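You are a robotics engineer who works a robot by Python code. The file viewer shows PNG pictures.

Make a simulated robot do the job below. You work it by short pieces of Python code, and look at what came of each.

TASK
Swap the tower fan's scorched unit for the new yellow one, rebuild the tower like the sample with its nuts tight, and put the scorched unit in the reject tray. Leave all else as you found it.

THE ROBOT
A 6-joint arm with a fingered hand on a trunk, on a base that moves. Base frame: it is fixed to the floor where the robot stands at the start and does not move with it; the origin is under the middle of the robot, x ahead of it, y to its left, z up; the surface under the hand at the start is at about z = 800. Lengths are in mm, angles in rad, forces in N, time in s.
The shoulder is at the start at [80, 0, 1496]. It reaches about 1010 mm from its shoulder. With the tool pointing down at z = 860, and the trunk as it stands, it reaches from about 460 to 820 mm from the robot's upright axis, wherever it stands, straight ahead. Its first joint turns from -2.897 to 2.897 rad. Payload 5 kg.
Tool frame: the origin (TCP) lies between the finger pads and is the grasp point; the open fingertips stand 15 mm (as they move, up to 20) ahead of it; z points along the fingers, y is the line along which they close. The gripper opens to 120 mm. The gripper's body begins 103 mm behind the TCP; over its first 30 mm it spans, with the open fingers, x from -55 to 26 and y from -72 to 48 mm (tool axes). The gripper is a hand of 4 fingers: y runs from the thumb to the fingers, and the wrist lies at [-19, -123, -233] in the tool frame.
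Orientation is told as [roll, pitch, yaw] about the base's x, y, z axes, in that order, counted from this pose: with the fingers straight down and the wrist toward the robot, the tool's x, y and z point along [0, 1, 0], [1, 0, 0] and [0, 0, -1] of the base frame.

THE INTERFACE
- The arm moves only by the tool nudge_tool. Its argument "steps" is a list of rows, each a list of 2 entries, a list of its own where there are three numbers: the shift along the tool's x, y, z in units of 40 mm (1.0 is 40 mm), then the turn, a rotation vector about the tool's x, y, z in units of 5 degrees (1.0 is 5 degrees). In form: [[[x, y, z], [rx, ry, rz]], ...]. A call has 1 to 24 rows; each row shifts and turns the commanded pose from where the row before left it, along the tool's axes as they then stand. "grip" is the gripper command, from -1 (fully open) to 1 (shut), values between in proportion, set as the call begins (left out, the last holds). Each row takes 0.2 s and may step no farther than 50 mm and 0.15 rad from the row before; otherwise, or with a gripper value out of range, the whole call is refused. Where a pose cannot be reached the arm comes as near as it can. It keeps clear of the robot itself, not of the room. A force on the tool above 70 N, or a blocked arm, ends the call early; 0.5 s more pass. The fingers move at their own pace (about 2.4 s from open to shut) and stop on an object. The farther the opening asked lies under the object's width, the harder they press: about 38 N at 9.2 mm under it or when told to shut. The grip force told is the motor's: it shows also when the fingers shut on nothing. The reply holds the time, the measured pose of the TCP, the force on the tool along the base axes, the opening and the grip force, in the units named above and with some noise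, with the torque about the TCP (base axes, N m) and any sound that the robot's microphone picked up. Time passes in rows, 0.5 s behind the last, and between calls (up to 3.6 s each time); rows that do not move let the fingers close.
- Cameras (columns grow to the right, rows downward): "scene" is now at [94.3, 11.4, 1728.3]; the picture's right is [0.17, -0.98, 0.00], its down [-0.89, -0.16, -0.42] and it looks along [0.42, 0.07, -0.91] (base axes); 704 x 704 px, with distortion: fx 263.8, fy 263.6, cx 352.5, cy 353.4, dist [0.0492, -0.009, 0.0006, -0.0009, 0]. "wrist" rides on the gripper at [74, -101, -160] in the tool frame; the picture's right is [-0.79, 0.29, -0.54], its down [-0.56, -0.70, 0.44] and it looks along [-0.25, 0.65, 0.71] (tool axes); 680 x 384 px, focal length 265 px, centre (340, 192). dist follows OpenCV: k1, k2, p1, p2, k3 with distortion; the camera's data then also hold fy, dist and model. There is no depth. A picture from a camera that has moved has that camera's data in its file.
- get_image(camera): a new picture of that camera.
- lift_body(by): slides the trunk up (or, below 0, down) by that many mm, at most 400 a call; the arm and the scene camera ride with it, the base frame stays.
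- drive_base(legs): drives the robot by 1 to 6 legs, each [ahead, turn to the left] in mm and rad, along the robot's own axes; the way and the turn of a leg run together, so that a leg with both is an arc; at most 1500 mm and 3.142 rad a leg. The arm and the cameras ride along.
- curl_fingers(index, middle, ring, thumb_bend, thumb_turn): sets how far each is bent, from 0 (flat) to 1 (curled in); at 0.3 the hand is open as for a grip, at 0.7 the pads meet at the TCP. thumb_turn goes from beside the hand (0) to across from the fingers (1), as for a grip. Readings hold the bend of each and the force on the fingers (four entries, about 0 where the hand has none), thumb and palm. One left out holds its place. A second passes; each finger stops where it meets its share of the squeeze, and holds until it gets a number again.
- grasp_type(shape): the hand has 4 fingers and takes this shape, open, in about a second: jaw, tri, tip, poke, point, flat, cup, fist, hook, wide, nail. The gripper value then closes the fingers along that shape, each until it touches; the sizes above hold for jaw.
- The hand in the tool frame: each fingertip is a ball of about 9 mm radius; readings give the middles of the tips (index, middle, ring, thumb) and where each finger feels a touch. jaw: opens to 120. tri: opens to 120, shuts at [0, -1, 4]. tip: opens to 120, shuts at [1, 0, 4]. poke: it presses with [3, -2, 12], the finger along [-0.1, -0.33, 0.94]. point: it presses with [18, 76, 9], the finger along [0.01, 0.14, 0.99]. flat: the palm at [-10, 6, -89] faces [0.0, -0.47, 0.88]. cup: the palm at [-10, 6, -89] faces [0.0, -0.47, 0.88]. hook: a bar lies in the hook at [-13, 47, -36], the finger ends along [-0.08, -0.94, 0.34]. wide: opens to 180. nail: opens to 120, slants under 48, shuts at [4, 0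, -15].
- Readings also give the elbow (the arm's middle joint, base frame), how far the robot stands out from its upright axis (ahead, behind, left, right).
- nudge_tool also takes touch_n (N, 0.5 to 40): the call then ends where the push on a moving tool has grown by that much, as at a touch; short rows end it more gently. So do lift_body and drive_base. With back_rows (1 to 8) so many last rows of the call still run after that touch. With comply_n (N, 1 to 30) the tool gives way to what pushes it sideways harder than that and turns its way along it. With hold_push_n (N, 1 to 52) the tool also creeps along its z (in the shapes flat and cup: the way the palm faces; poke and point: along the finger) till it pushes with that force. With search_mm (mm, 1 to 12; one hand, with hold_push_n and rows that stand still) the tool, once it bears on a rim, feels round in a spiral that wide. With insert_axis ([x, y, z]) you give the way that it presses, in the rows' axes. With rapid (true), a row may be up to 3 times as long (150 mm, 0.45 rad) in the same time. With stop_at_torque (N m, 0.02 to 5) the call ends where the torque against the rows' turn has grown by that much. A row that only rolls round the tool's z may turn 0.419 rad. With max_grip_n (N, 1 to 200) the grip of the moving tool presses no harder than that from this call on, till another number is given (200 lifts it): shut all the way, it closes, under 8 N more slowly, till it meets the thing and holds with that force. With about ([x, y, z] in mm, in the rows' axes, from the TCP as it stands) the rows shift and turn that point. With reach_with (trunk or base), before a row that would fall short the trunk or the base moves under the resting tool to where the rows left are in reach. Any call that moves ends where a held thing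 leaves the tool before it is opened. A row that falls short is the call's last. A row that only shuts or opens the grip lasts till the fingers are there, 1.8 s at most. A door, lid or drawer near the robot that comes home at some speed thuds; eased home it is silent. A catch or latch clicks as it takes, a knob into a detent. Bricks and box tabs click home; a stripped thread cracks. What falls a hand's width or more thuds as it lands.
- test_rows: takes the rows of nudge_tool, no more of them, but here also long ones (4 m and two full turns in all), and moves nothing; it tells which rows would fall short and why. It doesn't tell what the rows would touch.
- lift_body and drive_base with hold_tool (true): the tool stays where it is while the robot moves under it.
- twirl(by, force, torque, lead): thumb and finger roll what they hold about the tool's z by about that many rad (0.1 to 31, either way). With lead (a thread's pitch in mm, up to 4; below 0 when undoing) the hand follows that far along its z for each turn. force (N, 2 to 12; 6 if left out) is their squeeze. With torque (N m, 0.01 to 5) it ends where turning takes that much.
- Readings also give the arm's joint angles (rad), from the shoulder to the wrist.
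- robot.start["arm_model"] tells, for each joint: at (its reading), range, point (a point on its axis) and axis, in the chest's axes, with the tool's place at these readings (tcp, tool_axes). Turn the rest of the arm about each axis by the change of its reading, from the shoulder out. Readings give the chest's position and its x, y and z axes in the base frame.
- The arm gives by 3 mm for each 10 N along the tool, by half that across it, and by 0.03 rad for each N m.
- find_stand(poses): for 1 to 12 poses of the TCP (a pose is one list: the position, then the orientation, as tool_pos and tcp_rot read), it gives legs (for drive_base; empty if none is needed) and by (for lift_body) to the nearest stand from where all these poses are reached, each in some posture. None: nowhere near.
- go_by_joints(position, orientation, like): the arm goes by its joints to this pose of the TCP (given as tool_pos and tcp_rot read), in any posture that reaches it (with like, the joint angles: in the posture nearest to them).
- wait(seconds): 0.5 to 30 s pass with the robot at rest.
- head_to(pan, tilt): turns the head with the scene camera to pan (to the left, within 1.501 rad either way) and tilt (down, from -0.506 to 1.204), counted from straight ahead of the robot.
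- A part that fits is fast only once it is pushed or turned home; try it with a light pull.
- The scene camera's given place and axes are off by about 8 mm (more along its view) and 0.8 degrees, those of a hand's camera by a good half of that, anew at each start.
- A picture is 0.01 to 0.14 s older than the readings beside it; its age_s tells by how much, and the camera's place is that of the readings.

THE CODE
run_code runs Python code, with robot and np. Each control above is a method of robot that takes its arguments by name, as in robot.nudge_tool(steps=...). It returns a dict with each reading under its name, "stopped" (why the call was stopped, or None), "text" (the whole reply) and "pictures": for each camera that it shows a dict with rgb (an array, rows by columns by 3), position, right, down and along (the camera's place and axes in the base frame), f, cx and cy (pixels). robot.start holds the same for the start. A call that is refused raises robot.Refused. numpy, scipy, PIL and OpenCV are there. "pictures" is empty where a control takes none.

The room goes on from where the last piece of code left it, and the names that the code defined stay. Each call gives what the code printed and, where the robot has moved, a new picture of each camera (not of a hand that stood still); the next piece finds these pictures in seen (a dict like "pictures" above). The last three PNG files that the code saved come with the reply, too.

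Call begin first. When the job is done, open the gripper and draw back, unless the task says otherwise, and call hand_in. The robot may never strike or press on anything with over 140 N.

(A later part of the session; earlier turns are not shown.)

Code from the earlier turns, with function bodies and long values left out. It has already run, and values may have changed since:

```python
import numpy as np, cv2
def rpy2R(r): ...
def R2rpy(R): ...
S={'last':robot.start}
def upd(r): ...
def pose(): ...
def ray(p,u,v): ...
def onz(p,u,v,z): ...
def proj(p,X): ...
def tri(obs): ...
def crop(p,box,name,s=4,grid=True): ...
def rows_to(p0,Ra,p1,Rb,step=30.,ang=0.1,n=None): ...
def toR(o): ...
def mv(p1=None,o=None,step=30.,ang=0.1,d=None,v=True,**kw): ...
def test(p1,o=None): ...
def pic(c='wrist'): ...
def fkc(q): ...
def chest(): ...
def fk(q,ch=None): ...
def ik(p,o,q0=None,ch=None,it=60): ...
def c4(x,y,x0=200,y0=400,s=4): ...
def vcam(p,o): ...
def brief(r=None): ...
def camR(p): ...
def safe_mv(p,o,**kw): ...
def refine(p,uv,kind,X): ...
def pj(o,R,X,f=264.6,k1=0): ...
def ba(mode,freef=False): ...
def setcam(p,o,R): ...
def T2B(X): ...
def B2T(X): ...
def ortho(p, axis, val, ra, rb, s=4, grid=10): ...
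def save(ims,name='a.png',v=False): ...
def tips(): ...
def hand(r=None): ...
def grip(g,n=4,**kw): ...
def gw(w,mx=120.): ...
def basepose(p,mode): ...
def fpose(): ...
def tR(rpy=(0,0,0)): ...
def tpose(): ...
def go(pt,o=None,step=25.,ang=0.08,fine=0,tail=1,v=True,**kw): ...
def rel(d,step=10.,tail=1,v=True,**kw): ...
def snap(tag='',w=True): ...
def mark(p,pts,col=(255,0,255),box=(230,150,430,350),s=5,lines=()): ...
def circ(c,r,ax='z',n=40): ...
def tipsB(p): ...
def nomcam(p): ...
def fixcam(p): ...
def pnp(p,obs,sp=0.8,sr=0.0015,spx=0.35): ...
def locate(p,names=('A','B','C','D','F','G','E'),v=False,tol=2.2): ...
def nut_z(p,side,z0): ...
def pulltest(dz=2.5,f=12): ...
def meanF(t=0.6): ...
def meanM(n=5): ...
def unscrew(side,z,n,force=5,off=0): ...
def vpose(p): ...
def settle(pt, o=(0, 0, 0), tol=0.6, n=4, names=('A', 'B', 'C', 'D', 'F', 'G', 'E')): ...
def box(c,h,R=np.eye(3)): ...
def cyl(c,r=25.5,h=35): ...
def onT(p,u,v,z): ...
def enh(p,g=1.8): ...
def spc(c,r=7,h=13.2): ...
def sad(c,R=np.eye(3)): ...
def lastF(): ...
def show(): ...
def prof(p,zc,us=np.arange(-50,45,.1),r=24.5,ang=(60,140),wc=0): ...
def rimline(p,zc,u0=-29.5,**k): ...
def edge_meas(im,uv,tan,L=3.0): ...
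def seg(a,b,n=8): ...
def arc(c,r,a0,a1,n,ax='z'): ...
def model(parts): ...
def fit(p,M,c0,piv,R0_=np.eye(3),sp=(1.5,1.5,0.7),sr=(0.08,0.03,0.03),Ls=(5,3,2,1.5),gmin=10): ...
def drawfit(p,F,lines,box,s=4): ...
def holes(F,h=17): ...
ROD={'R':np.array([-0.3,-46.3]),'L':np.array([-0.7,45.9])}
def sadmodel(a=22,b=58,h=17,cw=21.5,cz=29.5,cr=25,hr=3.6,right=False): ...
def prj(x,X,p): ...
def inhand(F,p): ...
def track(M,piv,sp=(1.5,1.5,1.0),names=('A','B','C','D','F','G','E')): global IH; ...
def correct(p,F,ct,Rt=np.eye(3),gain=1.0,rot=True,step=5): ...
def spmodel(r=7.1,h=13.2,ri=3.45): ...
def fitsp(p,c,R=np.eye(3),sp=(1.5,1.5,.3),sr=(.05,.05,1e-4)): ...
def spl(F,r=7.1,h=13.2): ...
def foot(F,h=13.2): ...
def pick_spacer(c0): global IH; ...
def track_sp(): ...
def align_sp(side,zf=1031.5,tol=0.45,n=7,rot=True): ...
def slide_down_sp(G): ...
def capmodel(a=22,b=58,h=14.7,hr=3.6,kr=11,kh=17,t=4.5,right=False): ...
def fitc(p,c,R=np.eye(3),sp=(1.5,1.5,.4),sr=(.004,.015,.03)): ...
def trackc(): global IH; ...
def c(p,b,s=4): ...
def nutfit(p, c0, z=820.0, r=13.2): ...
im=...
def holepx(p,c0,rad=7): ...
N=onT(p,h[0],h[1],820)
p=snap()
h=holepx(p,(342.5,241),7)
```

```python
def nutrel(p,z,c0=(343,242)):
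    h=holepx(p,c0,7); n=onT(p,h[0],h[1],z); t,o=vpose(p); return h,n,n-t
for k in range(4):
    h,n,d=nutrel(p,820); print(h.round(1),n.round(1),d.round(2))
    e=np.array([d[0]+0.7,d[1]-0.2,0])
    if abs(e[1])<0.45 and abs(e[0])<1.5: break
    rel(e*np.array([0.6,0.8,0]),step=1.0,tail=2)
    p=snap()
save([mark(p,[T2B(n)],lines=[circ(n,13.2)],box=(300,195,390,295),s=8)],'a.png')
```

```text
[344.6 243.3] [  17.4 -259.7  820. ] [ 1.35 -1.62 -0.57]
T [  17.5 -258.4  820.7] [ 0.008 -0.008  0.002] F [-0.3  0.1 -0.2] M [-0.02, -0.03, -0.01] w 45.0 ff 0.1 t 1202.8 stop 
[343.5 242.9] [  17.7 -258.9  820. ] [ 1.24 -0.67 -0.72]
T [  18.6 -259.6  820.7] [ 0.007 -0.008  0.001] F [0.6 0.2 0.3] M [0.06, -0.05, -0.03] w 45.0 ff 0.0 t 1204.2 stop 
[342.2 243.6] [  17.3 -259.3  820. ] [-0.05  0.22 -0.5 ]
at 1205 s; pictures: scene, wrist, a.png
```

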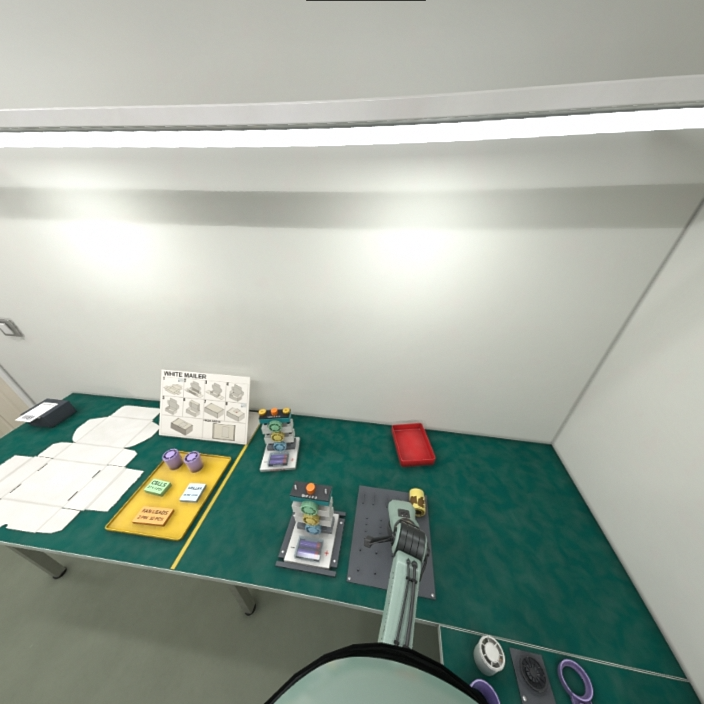

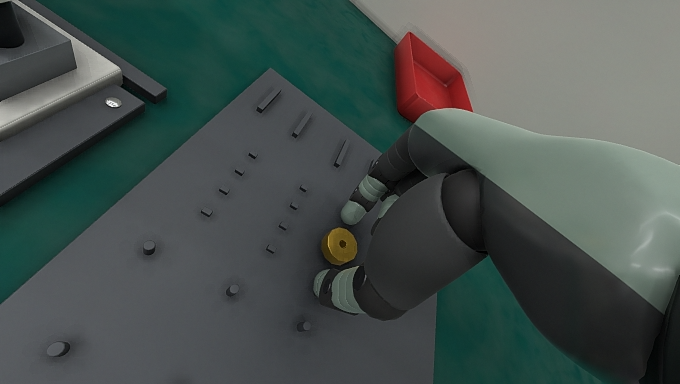

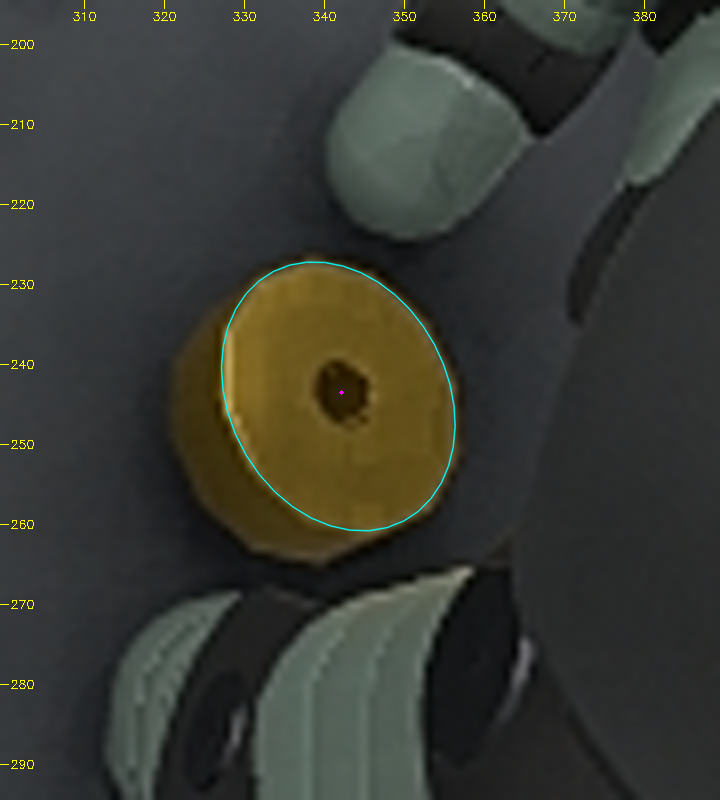

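```python
grip(1,12,max_grip_n=4); hand()
p=snap(); print(nutrel(p,820)); i1=mark(p,[],box=(300,195,390,295),s=6)
rel([0,0,24],step=4)
hand()
p=snap(); t,o=vpose(p); print(nutrel(p,t[2]-0.5)); n=nutrel(p,t[2]-0.5)[1]
i2=mark(p,[T2B(n)],lines=[circ(n,13.2),circ(n-[0,0,10],13.2)],box=(300,195,390,295),s=6)
save([i1,i2],'a.png')
```

```text
tip w 19.1 ff 4.4 bend [0.62, 0.98, 1.0, 0.63, 1.0] tips [[0.6, 19.3, 4.4], [-11.7, -4.1, -65.4], [-33.1, -5.6, -73.0], [0.8, -22.5, 4.0]] forces [4.1, 0.1, 0.1, 0.0, 4.0, 0.0]
(array([342.03415866, 244.04602825]), array([  16.88367194, -259.2705169 ,  820.        ]), array([-0.44347366,  0.21330237, -0.57023444]))
T [  18.1 -259.6  843.8] [ 0.007 -0.007  0.001] F [ 0.1  0.5 -0.1] M [-0.02, -0.01, 0.01] w 18.9 ff 4.4 t 1210.3 stop 
tip w 18.9 ff 4.4 bend [0.62, 0.98, 1.0, 0.63, 1.0] tips [[0.6, 19.3, 4.4], [-11.7, -4.1, -65.4], [-33.1, -5.6, -73.0], [0.8, -22.5, 4.0]] forces [4.0, 0.0, 0.1, 0.0, 3.9, 0.1]
(array([342.00716832, 244.09688249]), array([  16.21297298, -259.120551  ,  843.02059305]), array([-0.54052442,  0.25253322, -0.5       ]))
at 1211 s; pictures: scene, wrist, a.png
```

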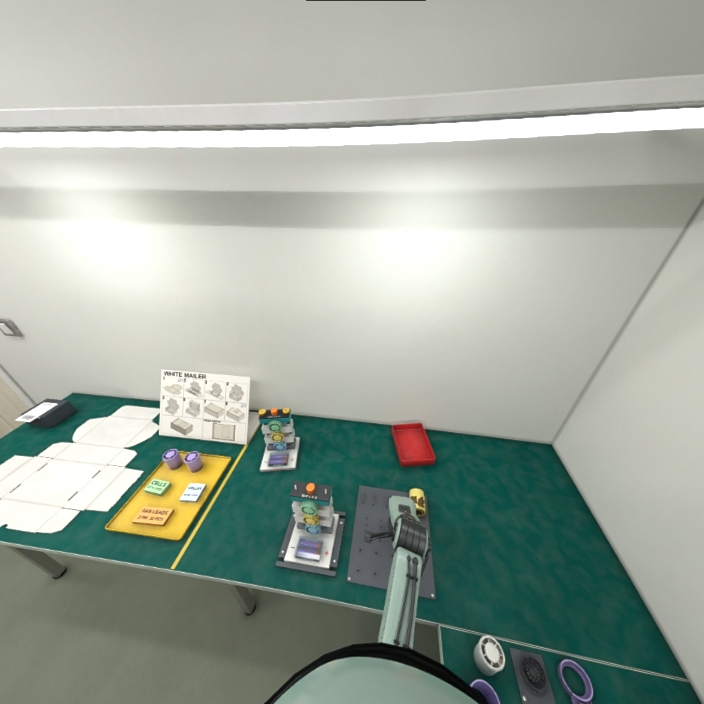

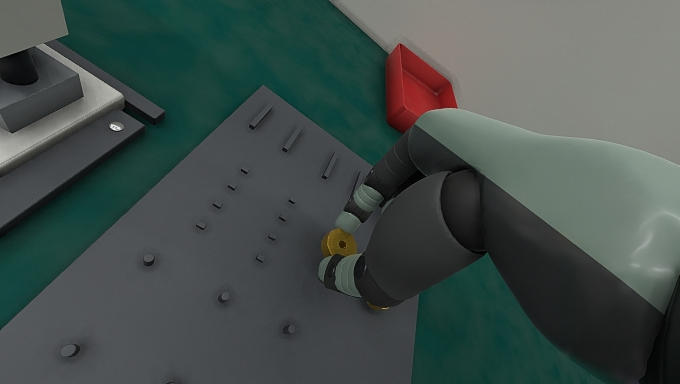

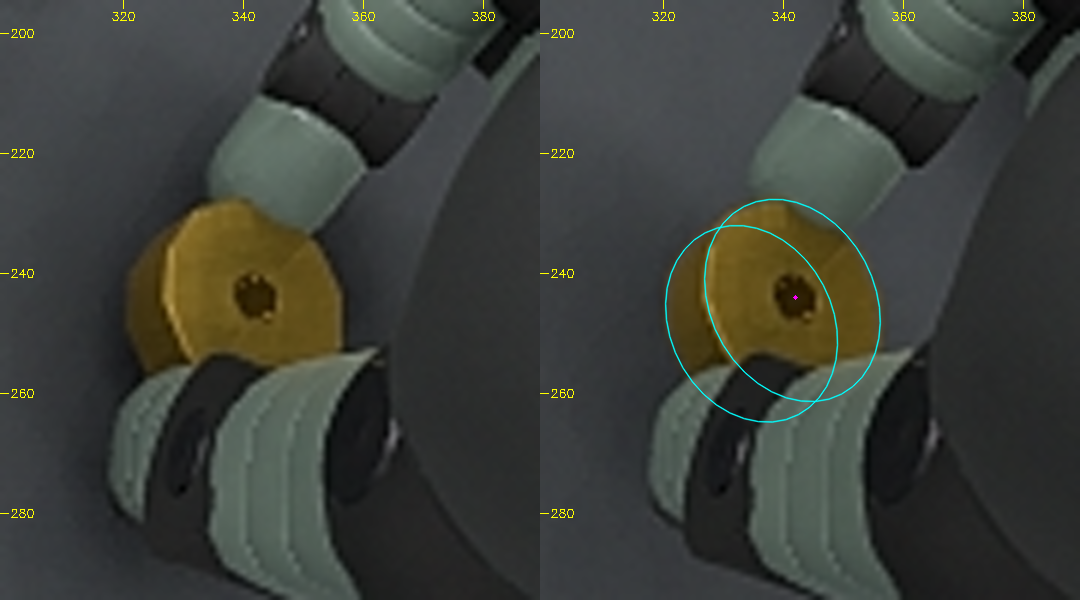

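```python
go([18,-259,1000],[0,0,0],v=False)
go([10,-200,1080],[0,0,0],v=False)
go([0.2,-46.5,1075],[0,0,0])
p=locate(snap(),v=True); t,o=vpose(p); print(t,o); hand()
print(nutrel(p,t[2]-0.5))
RR=np.array([*ROD['R'],1028.5])
save([mark(p,[T2B(RR),T2B(RR-[0,0,16.5])],lines=[circ(RR,2.5)],box=(280,200,380,300),s=9)],'a.png')
```

```text
T [   0.4  -48.4 1076. ] [ 0.003  0.    -0.002] F [ 0.3 -0.5 -0.1] M [0.02, 0.02, 0.01] w 18.8 ff 3.9 t 1216.1 stop 
locate ['A', 'C', 'D', 'F', 'G'] [-0.57  0.69 -0.4 ] [ 1.2  0.7 -0.2] [[-0.1, -0.2], [0.2, 0.1], [0.3, -0.2], [-0.8, 0.3], [-0.2, -0.0]]
[  -1.19851705  -47.43492561 1074.98653907] [ 0.00456761  0.00153028 -0.00228222]
tip w 18.8 ff 4.0 bend [0.62, 0.98, 1.0, 0.63, 1.0] tips [[0.6, 19.3, 4.4], [-11.7, -4.1, -65.4], [-33.1, -5.6, -73.0], [0.1, -21.1, 3.9]] forces [3.7, 0.1, 0.0, 0.0, 3.8, 0.1]
(array([341.98013555, 243.99488458]), array([  -1.67569573,  -47.13487776, 1074.48653907]), array([-0.47717868,  0.30004785, -0.5       ]))
at 1217 s; pictures: scene, wrist, a.png
```

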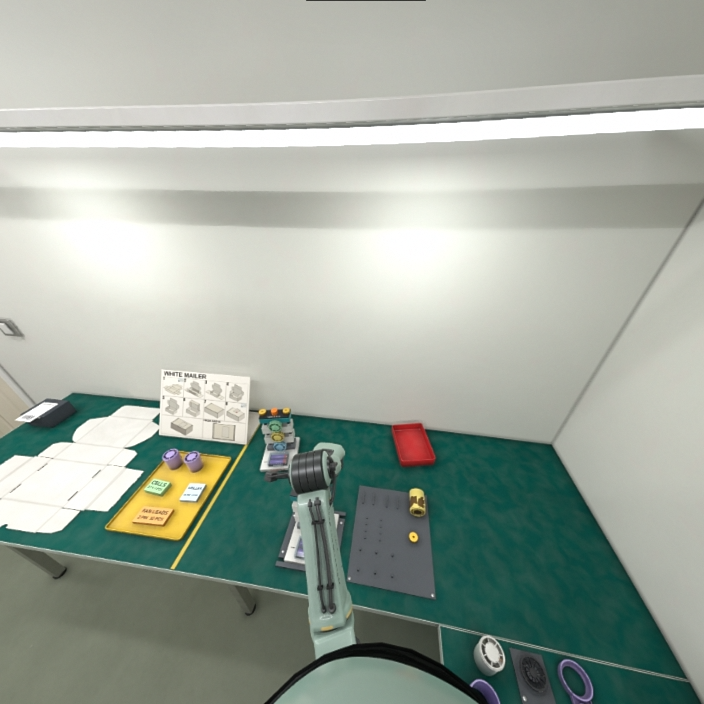

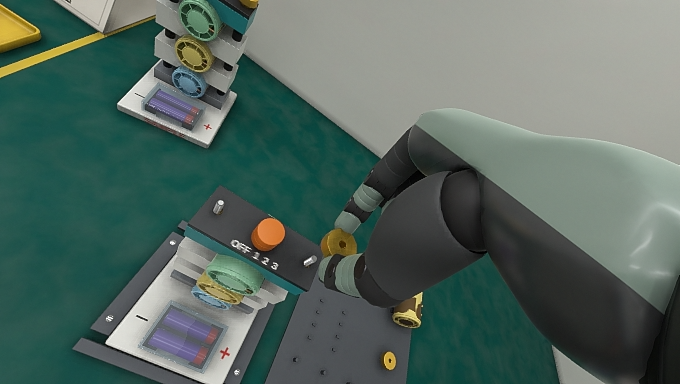

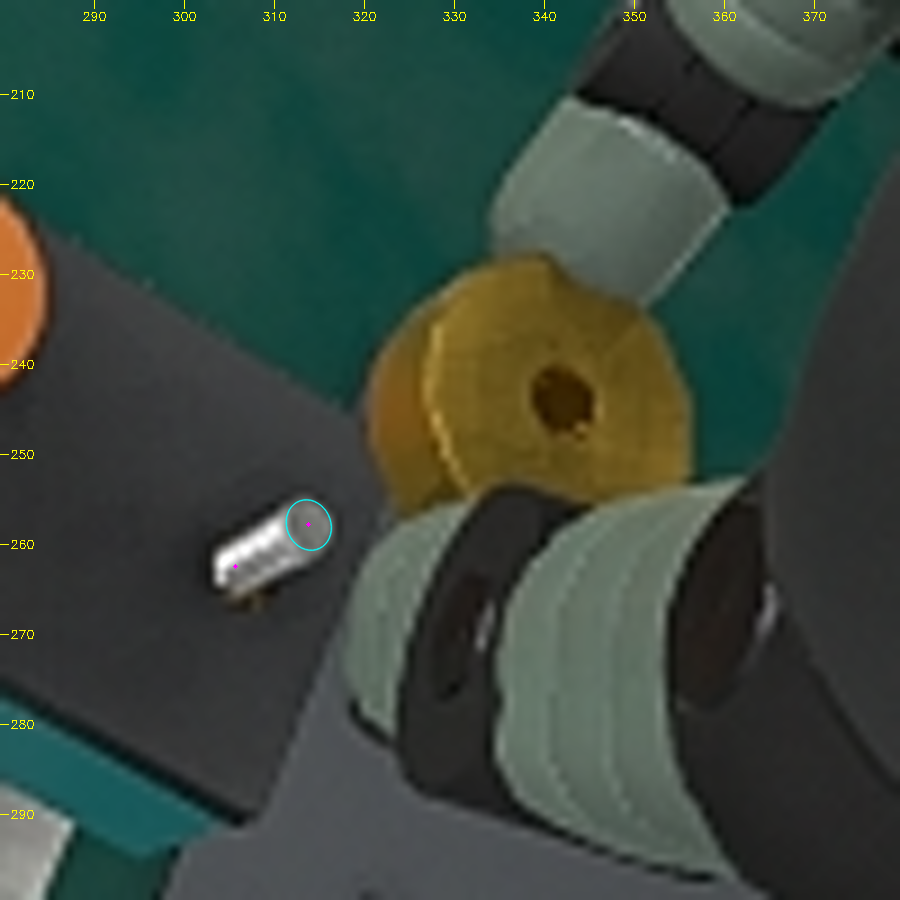

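```python
go([1.5,-47,1048],[0,0,0],step=6)
r=settle([0.2,-46.6,1047],(0,0,0),tol=0.4,n=6)
print(tpose())
p=locate(snap()); t,o=vpose(p); print(nutrel(p,t[2]-0.5))
save([mark(p,[T2B(RR),T2B(RR-[0,0,16.5])],lines=[circ(RR,2.5)],box=(280,200,380,300),s=9)],'a.png')
```

```text
T [   0.8  -46.4 1046.9] [-0.003 -0.003  0.006] F [ 0.4 -0.9 -0.2] M [-0.01, -0.02, 0.0] w 18.8 ff 3.9 t 1217.8 stop 
settled 3 [   0.3  -46.7 1047.1] [ 0.002  0.004 -0.004]
(array([   1.72144496,  -47.9900473 , 1047.58851075]), array([ 0.00170208,  0.00167858, -0.00556301]))
(array([341.9677461 , 244.00038705]), array([  -0.41443913,  -46.31315429, 1046.8161915 ]), array([-0.48736046,  0.30818143, -0.5       ]))
at 1220 s; pictures: scene, wrist, a.png
```

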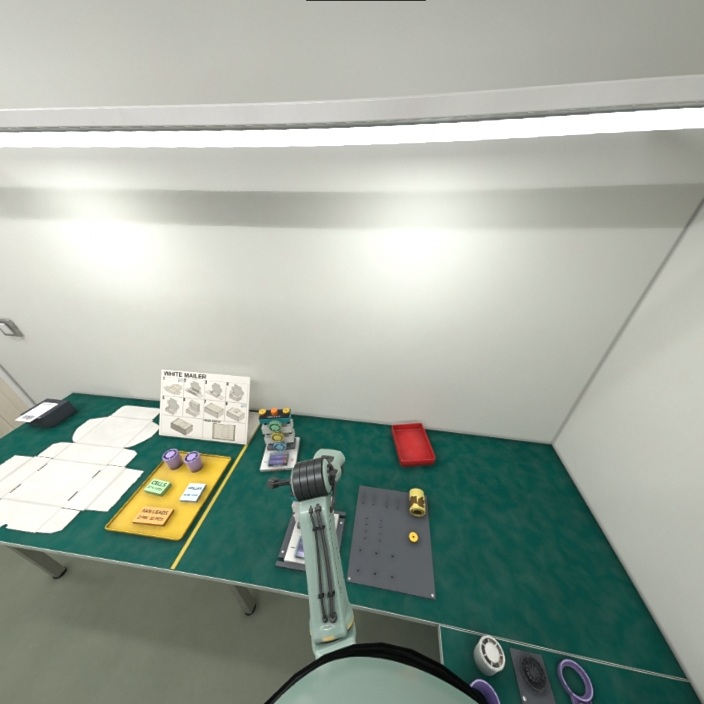

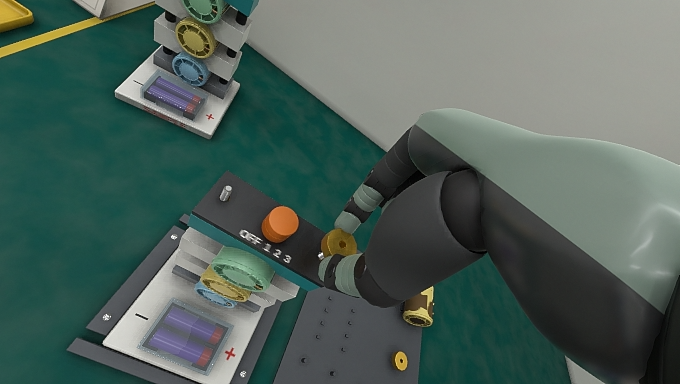

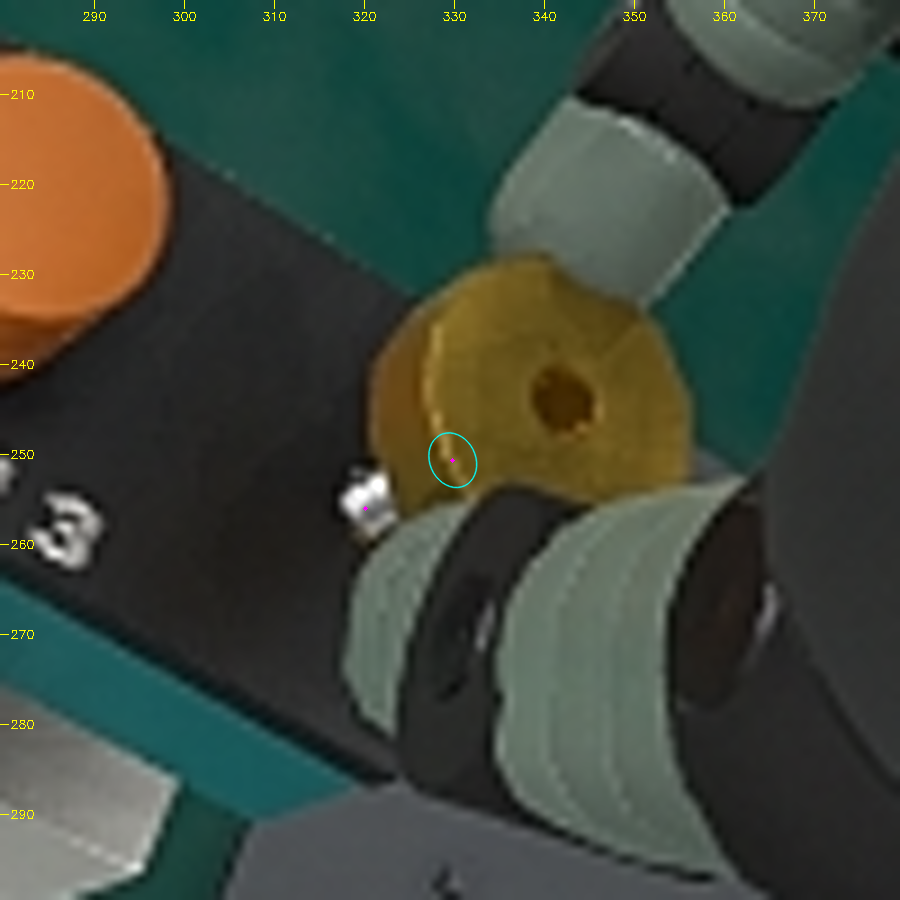

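```python
def nutdown(dz,step=0.5,tn=1.6):
    r=rel([0,0,-dz],step=step,touch_n=tn,tail=0)
    F=meanF()
    p=locate(snap()); t,o=vpose(p); h,n,d=nutrel(p,t[2]-0.5)
    print('  F',F.round(2),'t',t.round(1),'h',h.round(1),'n',n.round(1))
    return p,h,r
ims=[]
for dz in (3,2.5):
    p,h,r=nutdown(dz); ims.append(mark(p,[],box=(300,205,380,285),s=6))
    if np.linalg.norm(h-[342,244])>1.0: break
save(ims,'a.png')
```

```text
T [   1.8  -48.1 1043.8] [ 0.001  0.003 -0.005] F [0.2 0.4 0.3] M [0.01, 0.02, 0.03] w 18.8 ff 4.3 t 1221.5 stop 
  F [ 0.06  0.18 -0.6 ] t [   0.8  -46.4 1044.3] h [342.  243.9] n [   0.4  -46.1 1043.8]
T [   2.4  -46.7 1043.8] [ 0.002  0.    -0.004] F [ 0.7 -0.1 -0.1] M [0.01, -0.01, 0.04] w 20.4 ff 3.9 t 1224.3 stop stopped in row 5: the force on the tool changed by
  F [-0.33  0.32  0.57] t [   0.8  -46.2 1042.8] h [342.1 243.6] n [   0.6  -45.9 1042.3]
at 1225 s; pictures: scene, wrist, a.png
```

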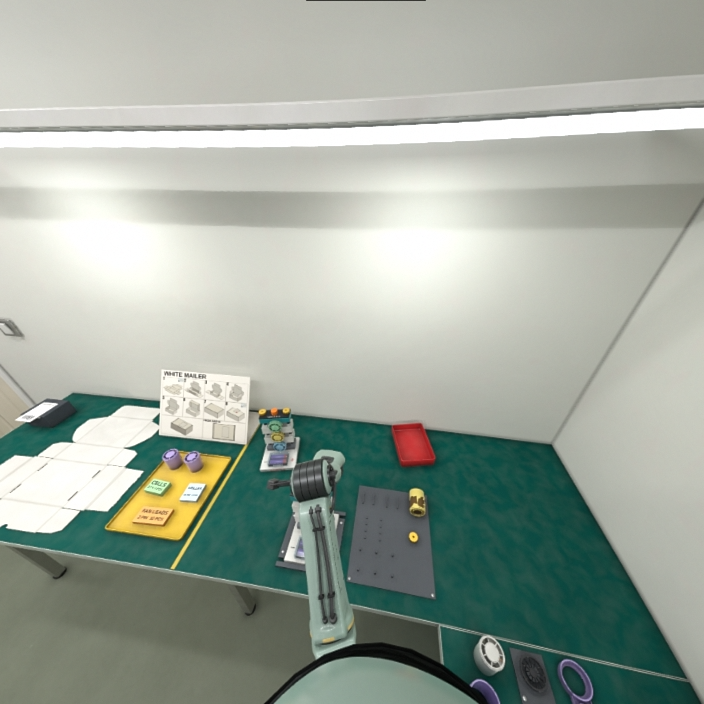

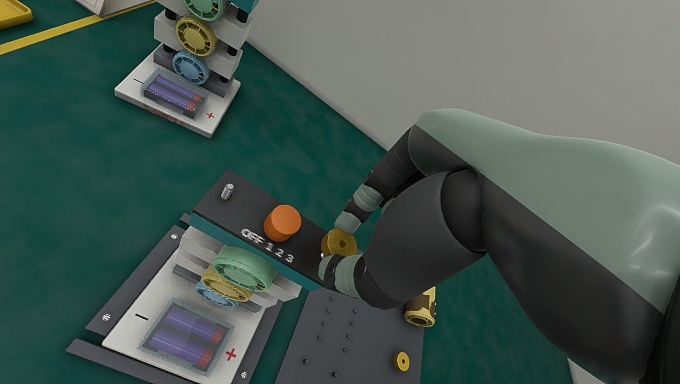

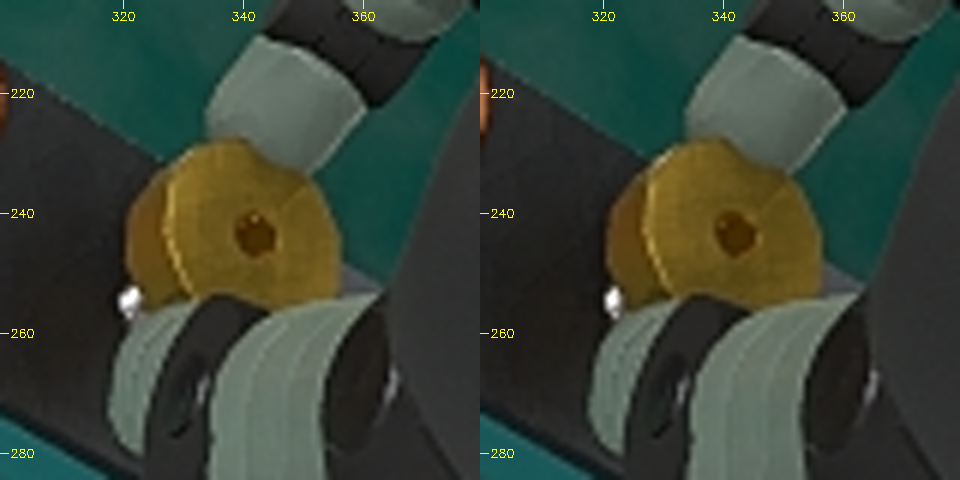

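```python
rel([-1.0,-0.5,0],step=0.3,tail=2)
p=locate(snap()); t,o=vpose(p); print(nutrel(p,t[2]-0.5), meanF())
p,h,r=nutdown(3)
save([mark(p,[],box=(300,205,380,285),s=6)],'a.png')
```

```text
T [   1.4  -47.2 1043.3] [ 0.002  0.002 -0.004] F [ 0.2 -0.5 -0.3] M [0.03, -0.03, -0.02] w 20.4 ff 3.8 t 1226.7 stop 
(array([342.04083847, 243.76077481]), array([  -0.48953911,  -46.01009745, 1042.35121991]), array([-0.27245189,  0.31359071, -0.5       ])) [ 0.08834453 -0.14763213  0.28      ]
T [   1.6  -48.1 1043.1] [ 0.002  0.001 -0.006] F [ 0.3 -0.2  0.4] M [0.02, 0.01, 0.01] w 22.1 ff 4.6 t 1229.2 stop stopped in row 4: the force on the tool changed by
  F [0.26 0.36 0.46] t [   0.1  -46.9 1042.2] h [342.1 244.1] n [  -0.3  -46.7 1041.7]
at 1230 s; pictures: scene, wrist, a.png
```

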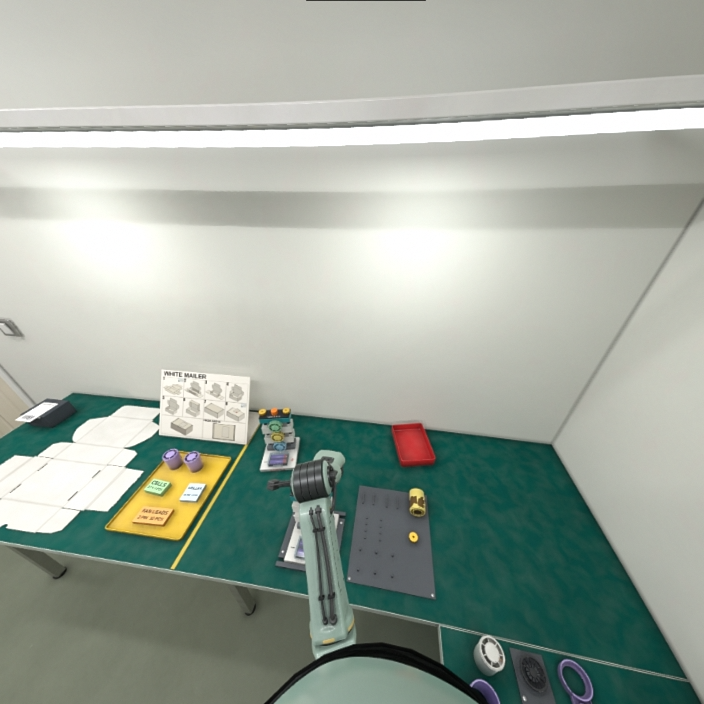

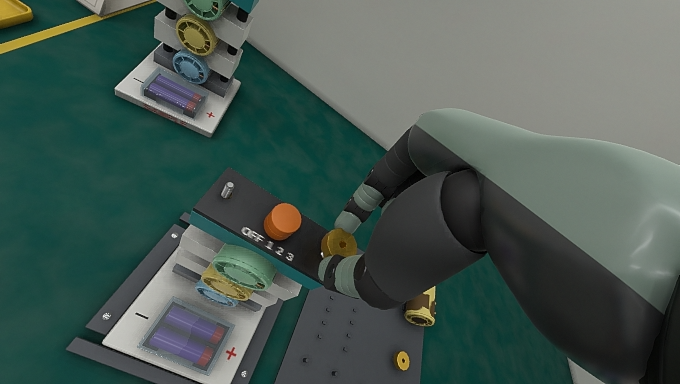

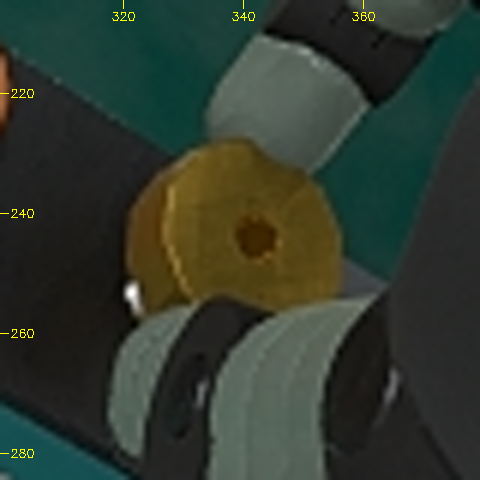

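```python
def nutoff(side,dz=0.4):
    p=locate(snap()); t,o=vpose(p); h=holepx(p,(342,243.5),7); n=onT(p,h[0],h[1],t[2]+dz)
    e=n[:2]-np.array(ROD[side]); 
    print('  t',t.round(1),'h',h.round(1),'off',e.round(2),'w',S['r']['opening'] if 'r' in S and 'opening' in S['r'] else '')
    return p,t,e,h
rel([0,0,2.0],step=0.5,tail=2)
p,t,e,h=nutoff('R'); hand()
for k in range(5):
    if np.abs(e).max()<0.25: break
    rel([-e[0]*0.8,-e[1]*0.8,0],step=0.4,tail=2,v=False)
    p,t,e,h=nutoff('R')
save([mark(p,[],box=(300,205,380,285),s=8)],'a.png')
```

```text
T [   0.5  -47.6 1044.7] [ 0.001  0.002 -0.004] F [-0.   0.2 -0.3] M [0.03, 0.0, 0.0] w 22.1 ff 3.6 t 1231.5 stop 
  t [  -0.9  -46.7 1044.4] h [342.  244.2] off [-1.88  0.25] w 
tip w 22.1 ff 4.0 bend [0.63, 0.98, 1.0, 0.62, 1.0] tips [[1.5, 18.5, 5.4], [-11.7, -4.1, -65.4], [-32.9, -6.4, -74.3], [0.4, -21.6, 3.7]] forces [4.3, 0.1, 0.0, 0.1, 4.3, 0.0]
  t [   0.7  -46.7 1044. ] h [342.  244.3] off [-0.3   0.26] w 
  t [   0.7  -46.7 1044. ] h [342.  244.3] off [-0.31  0.29] w 
  t [   1.4  -47.4 1043.7] h [342.  244.2] off [ 0.42 -0.4 ] w 
  t [   0.8  -47.5 1043.2] h [342.  244.4] off [-0.27 -0.59] w 
  t [   1.3  -47.3 1044.3] h [342.  244.3] off [ 0.34 -0.37] w
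at 1239 s; pictures: scene, wrist, a.png
```

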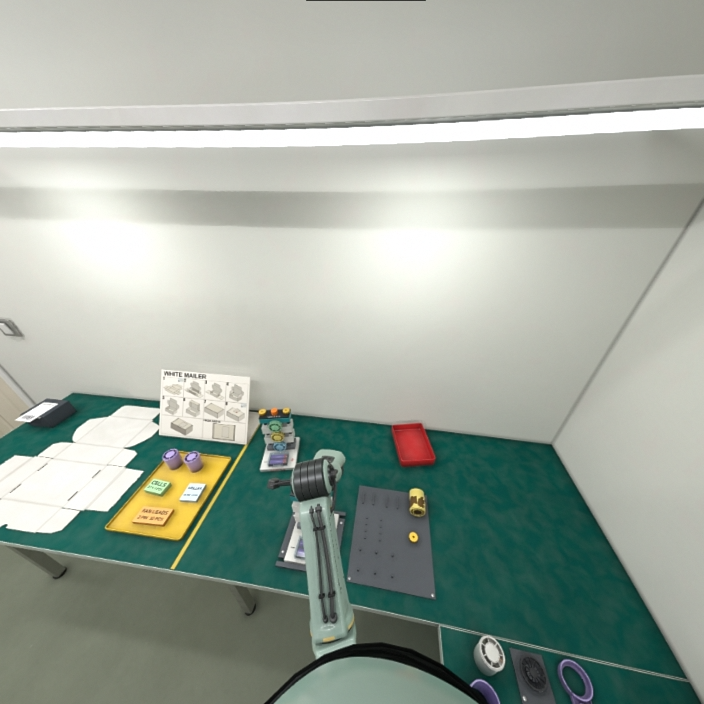

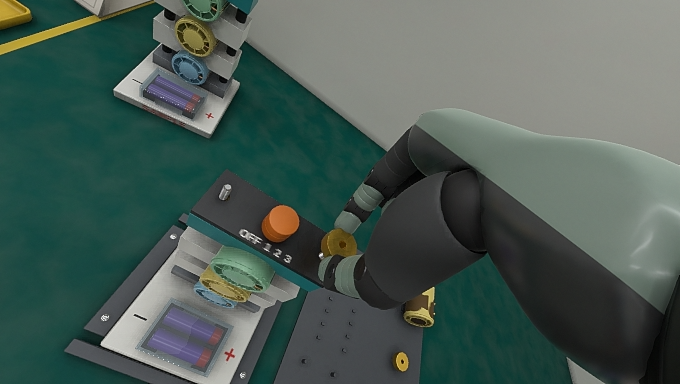

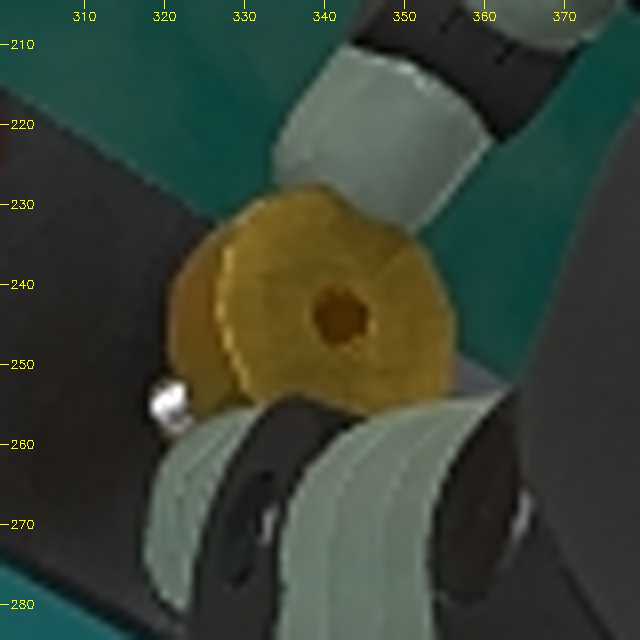

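```python
r=rel([-0.4,0.2,-3.5],step=0.4,touch_n=1.8,tail=0); print(meanF())
p,t,e,h=nutoff('R')
save([mark(p,[],box=(300,205,380,285),s=8)],'a.png')
```

```text
T [   3.3  -47.4 1040.7] [ 0.002  0.002 -0.006] F [ 0.1  0.6 -0.5] M [0.0, 0.0, 0.0] w 21.7 ff 3.8 t 1241.3 stop 
[ 0.11685017 -0.66162379 -0.11      ]
  t [   1.9  -46.3 1040.3] h [342.1 244.5] off [0.87 0.46] w
at 1242 s; pictures: scene, wrist, a.png
```

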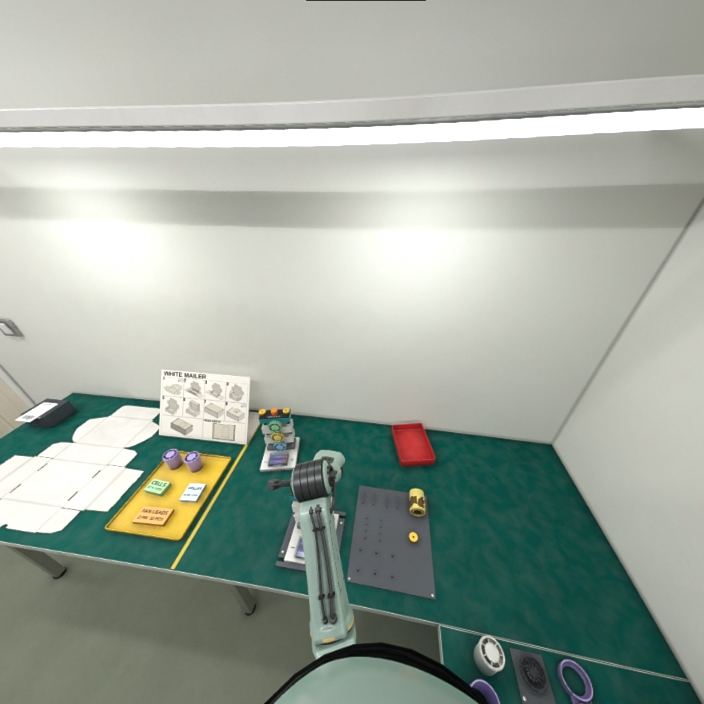

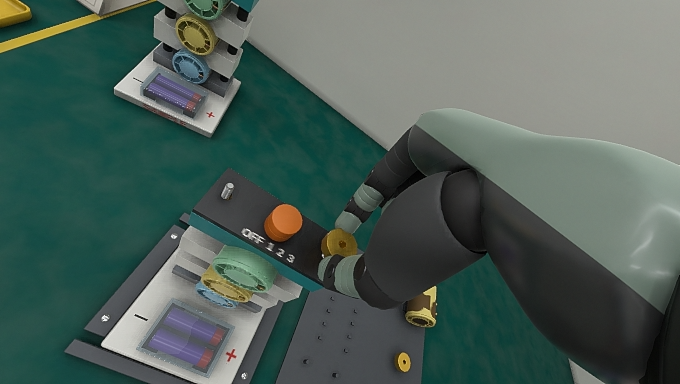

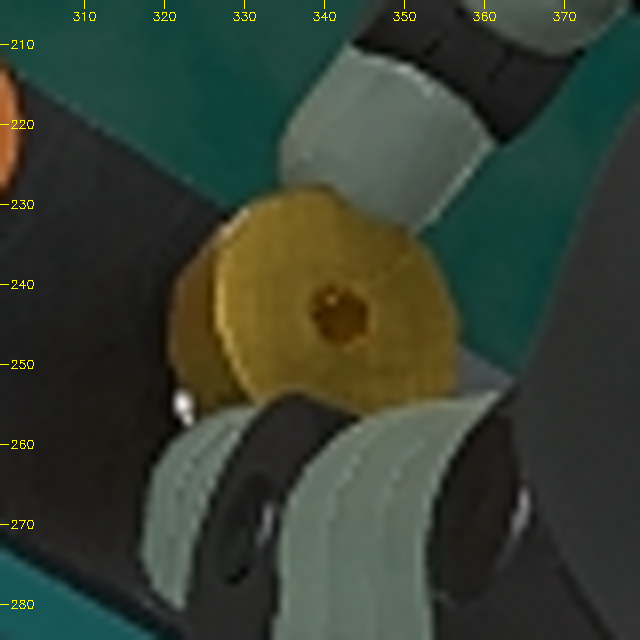

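```python
r=rel([-0.7,-0.4,-5],step=0.5,touch_n=2,tail=0); print(meanF())
p,t,e,h=nutoff('R'); i1=mark(p,[],box=(300,205,380,285),s=6)
if not r['stopped']:
    r=rel([-e[0]*0.5,-e[1]*0.5,-6],step=0.5,touch_n=2,tail=0); print(meanF())
    p,t,e,h=nutoff('R')
save([i1,mark(p,[],box=(300,205,380,285),s=6)],'a.png')
```

```text
T [   2.5  -47.4 1034.9] [ 0.002  0.002 -0.004] F [ 1.4  0.4 -0.2] M [-0.03, -0.04, -0.03] w 22.3 ff 4.2 t 1244.9 stop 
[ 1.39029728 -0.05266365 -0.17      ]
  t [   0.7  -46.9 1034.9] h [342.8 243.9] off [ 0.38 -0.54] w 
T [   2.6  -48.5 1030.4] [ 0.003  0.002 -0.007] F [ 1.  -0.2 -1.1] M [0.03, -0.04, 0.02] w 20.6 ff 4.0 t 1248.7 stop stopped in row 11: the force on the tool changed b
[ 1.37764489  0.0386595  -1.22      ]
  t [   1.2  -47.4 1029.5] h [342.  243.4] off [ 0.94 -0.27] w
at 1250 s; pictures: scene, wrist, a.png
```

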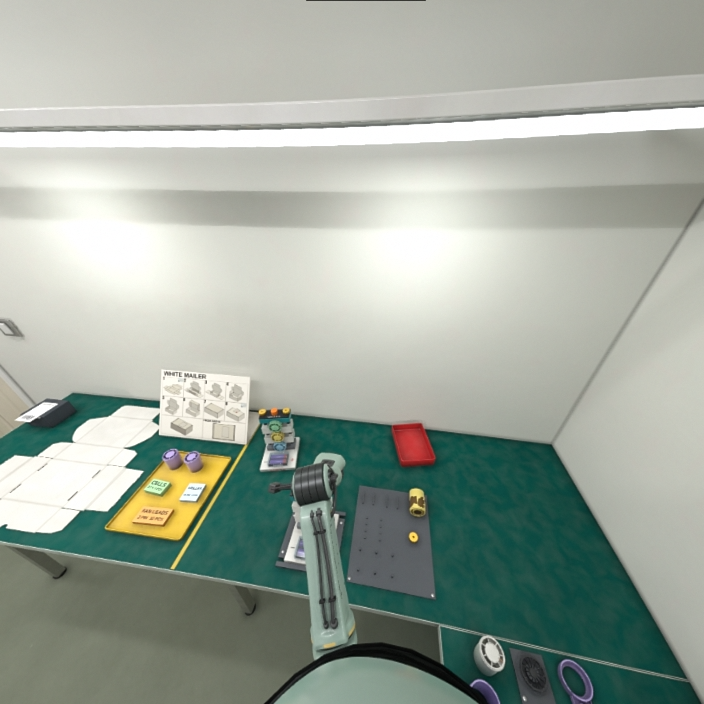

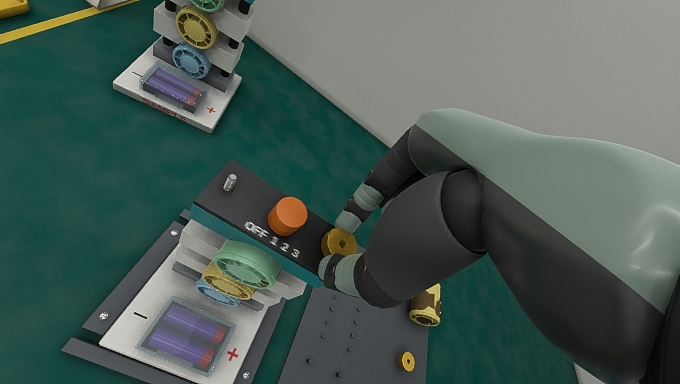

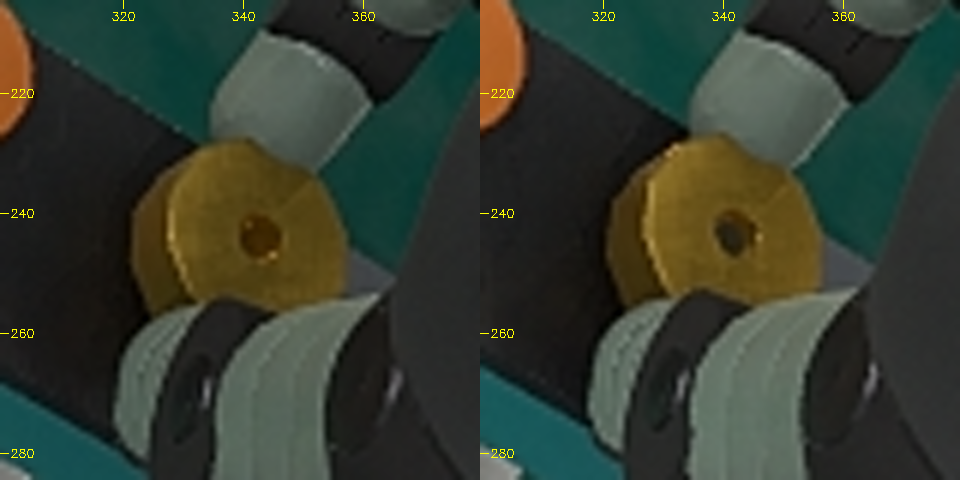

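```python
grip(gw(36),5); show()
p=locate(snap()); print(vpose(p)); print(nut_z(p,'R',1030))
save([mark(p,[T2B(RR)],lines=[circ([*ROD['R'],1030],13.2)],box=(300,205,380,285),s=8)],'a.png')
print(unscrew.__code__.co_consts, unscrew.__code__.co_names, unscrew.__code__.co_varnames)
```

```text
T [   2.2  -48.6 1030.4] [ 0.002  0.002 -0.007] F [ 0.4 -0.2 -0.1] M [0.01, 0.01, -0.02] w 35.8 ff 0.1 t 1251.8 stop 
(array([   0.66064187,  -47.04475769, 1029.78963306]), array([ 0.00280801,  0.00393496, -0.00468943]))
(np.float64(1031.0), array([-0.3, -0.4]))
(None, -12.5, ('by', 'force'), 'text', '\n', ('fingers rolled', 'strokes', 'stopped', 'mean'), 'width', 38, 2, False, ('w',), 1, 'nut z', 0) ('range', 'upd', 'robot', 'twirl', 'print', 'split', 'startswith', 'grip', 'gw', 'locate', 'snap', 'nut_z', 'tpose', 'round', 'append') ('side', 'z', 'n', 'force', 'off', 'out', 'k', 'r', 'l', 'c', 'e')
at 1252 s; pictures: scene, wrist, a.png
```

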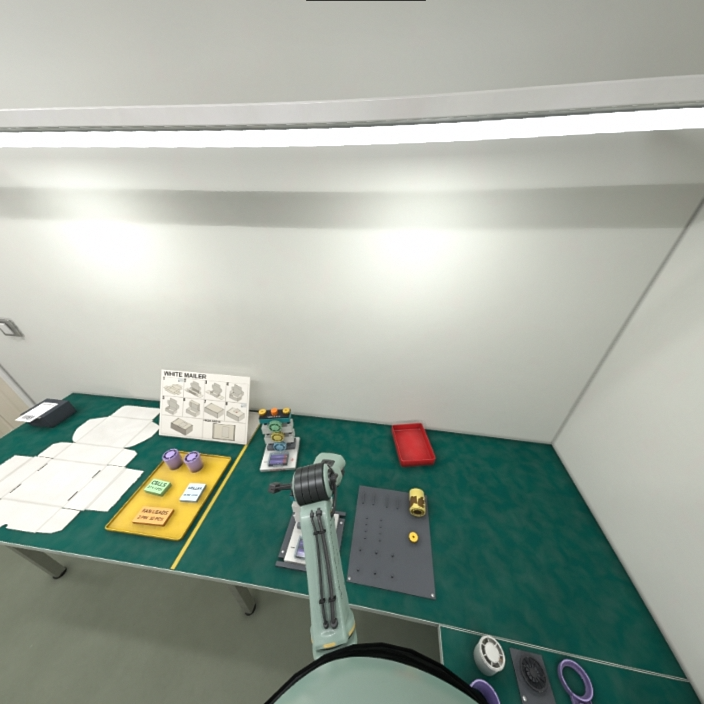

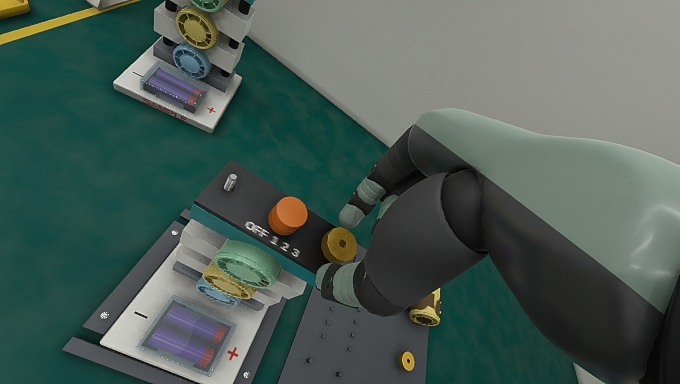

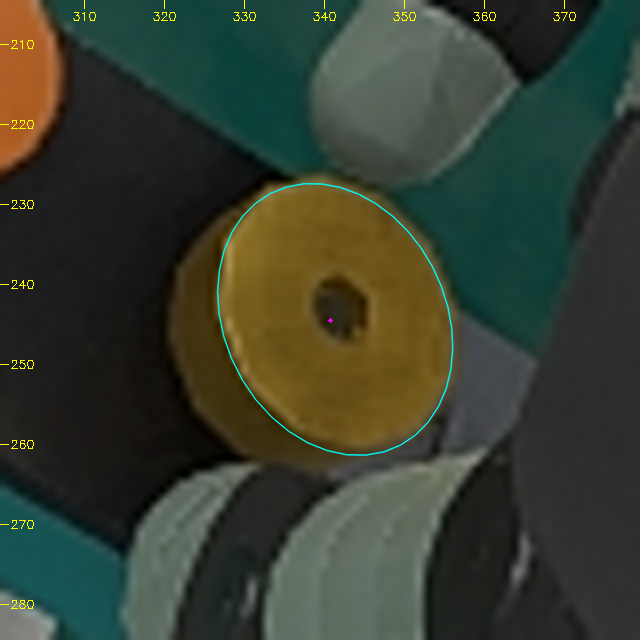

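```python
settle([0.0,-46.6,1029.3],(0,0,0),tol=0.5,n=4)
def screw(side,by=12.5,force=4,**kw):
    r=upd(robot.twirl(by=by,force=force,**kw))
    print(' | '.join(l for l in r['text'].split('\n') if not l.startswith(('joint','elbow','chest','stands','tips','finger_t')))[:1100])
    grip(gw(38),2)
    p=locate(snap()); t,o=vpose(p); z=nut_z(p,side,t[2]+0.5)
    print('  nut z',z,'tool',t.round(1),'rim',[round(float(rimline(p,zc)[0]),1) for zc in (968.5,)])
    return p,r,z
p,r,z=screw('R')
save([mark(p,[T2B(RR)],lines=[circ([*ROD['R'],z[0]],13.2)],box=(300,205,380,285),s=8)],'a.png')
```

```text
settled 4 [  -0.3  -47.4 1029.5] [ 0.004 -0.006 -0.004]
time_s: 1280.9 | tool_pos: [349.6, 203.3, 1029.3] | tcp_rot: [0.003, -0.005, 0.079] | ft_force: [-0.2, -0.2, 0.0] | mean force: [1.68, 0.03, 0.09] | wrist_torque: [-0.02, 0.0, 0.01] | width: 30.1 | finger_force: 0.0 | shape: tip | bend: [0.59, 0.93, 0.95, 0.59, 1.0] | finger forces: [0.0, 0.0, 0.0, 0.1, 0.1, 0.0] | fingertips: [[0.8, 22.7, 4.7], [-10.4, -2.9, -54.6], [-32.8, -7.5, -66.3], [0.5, -25.7, 2.5]] | trunk travel left (down, up): [-775.0, 65.0] | robot x, y, heading: [-168.1, -5.6, -0.001] | head pan, tilt: [0.248, 0.559] | fingers rolled: 9.687 | strokes: 12
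  nut z (np.float64(1029.5), array([0.1, 0.1])) tool [  -0.1  -47.  1029.6] rim [-30.4]
at 1282 s; pictures: scene, wrist, a.png
```

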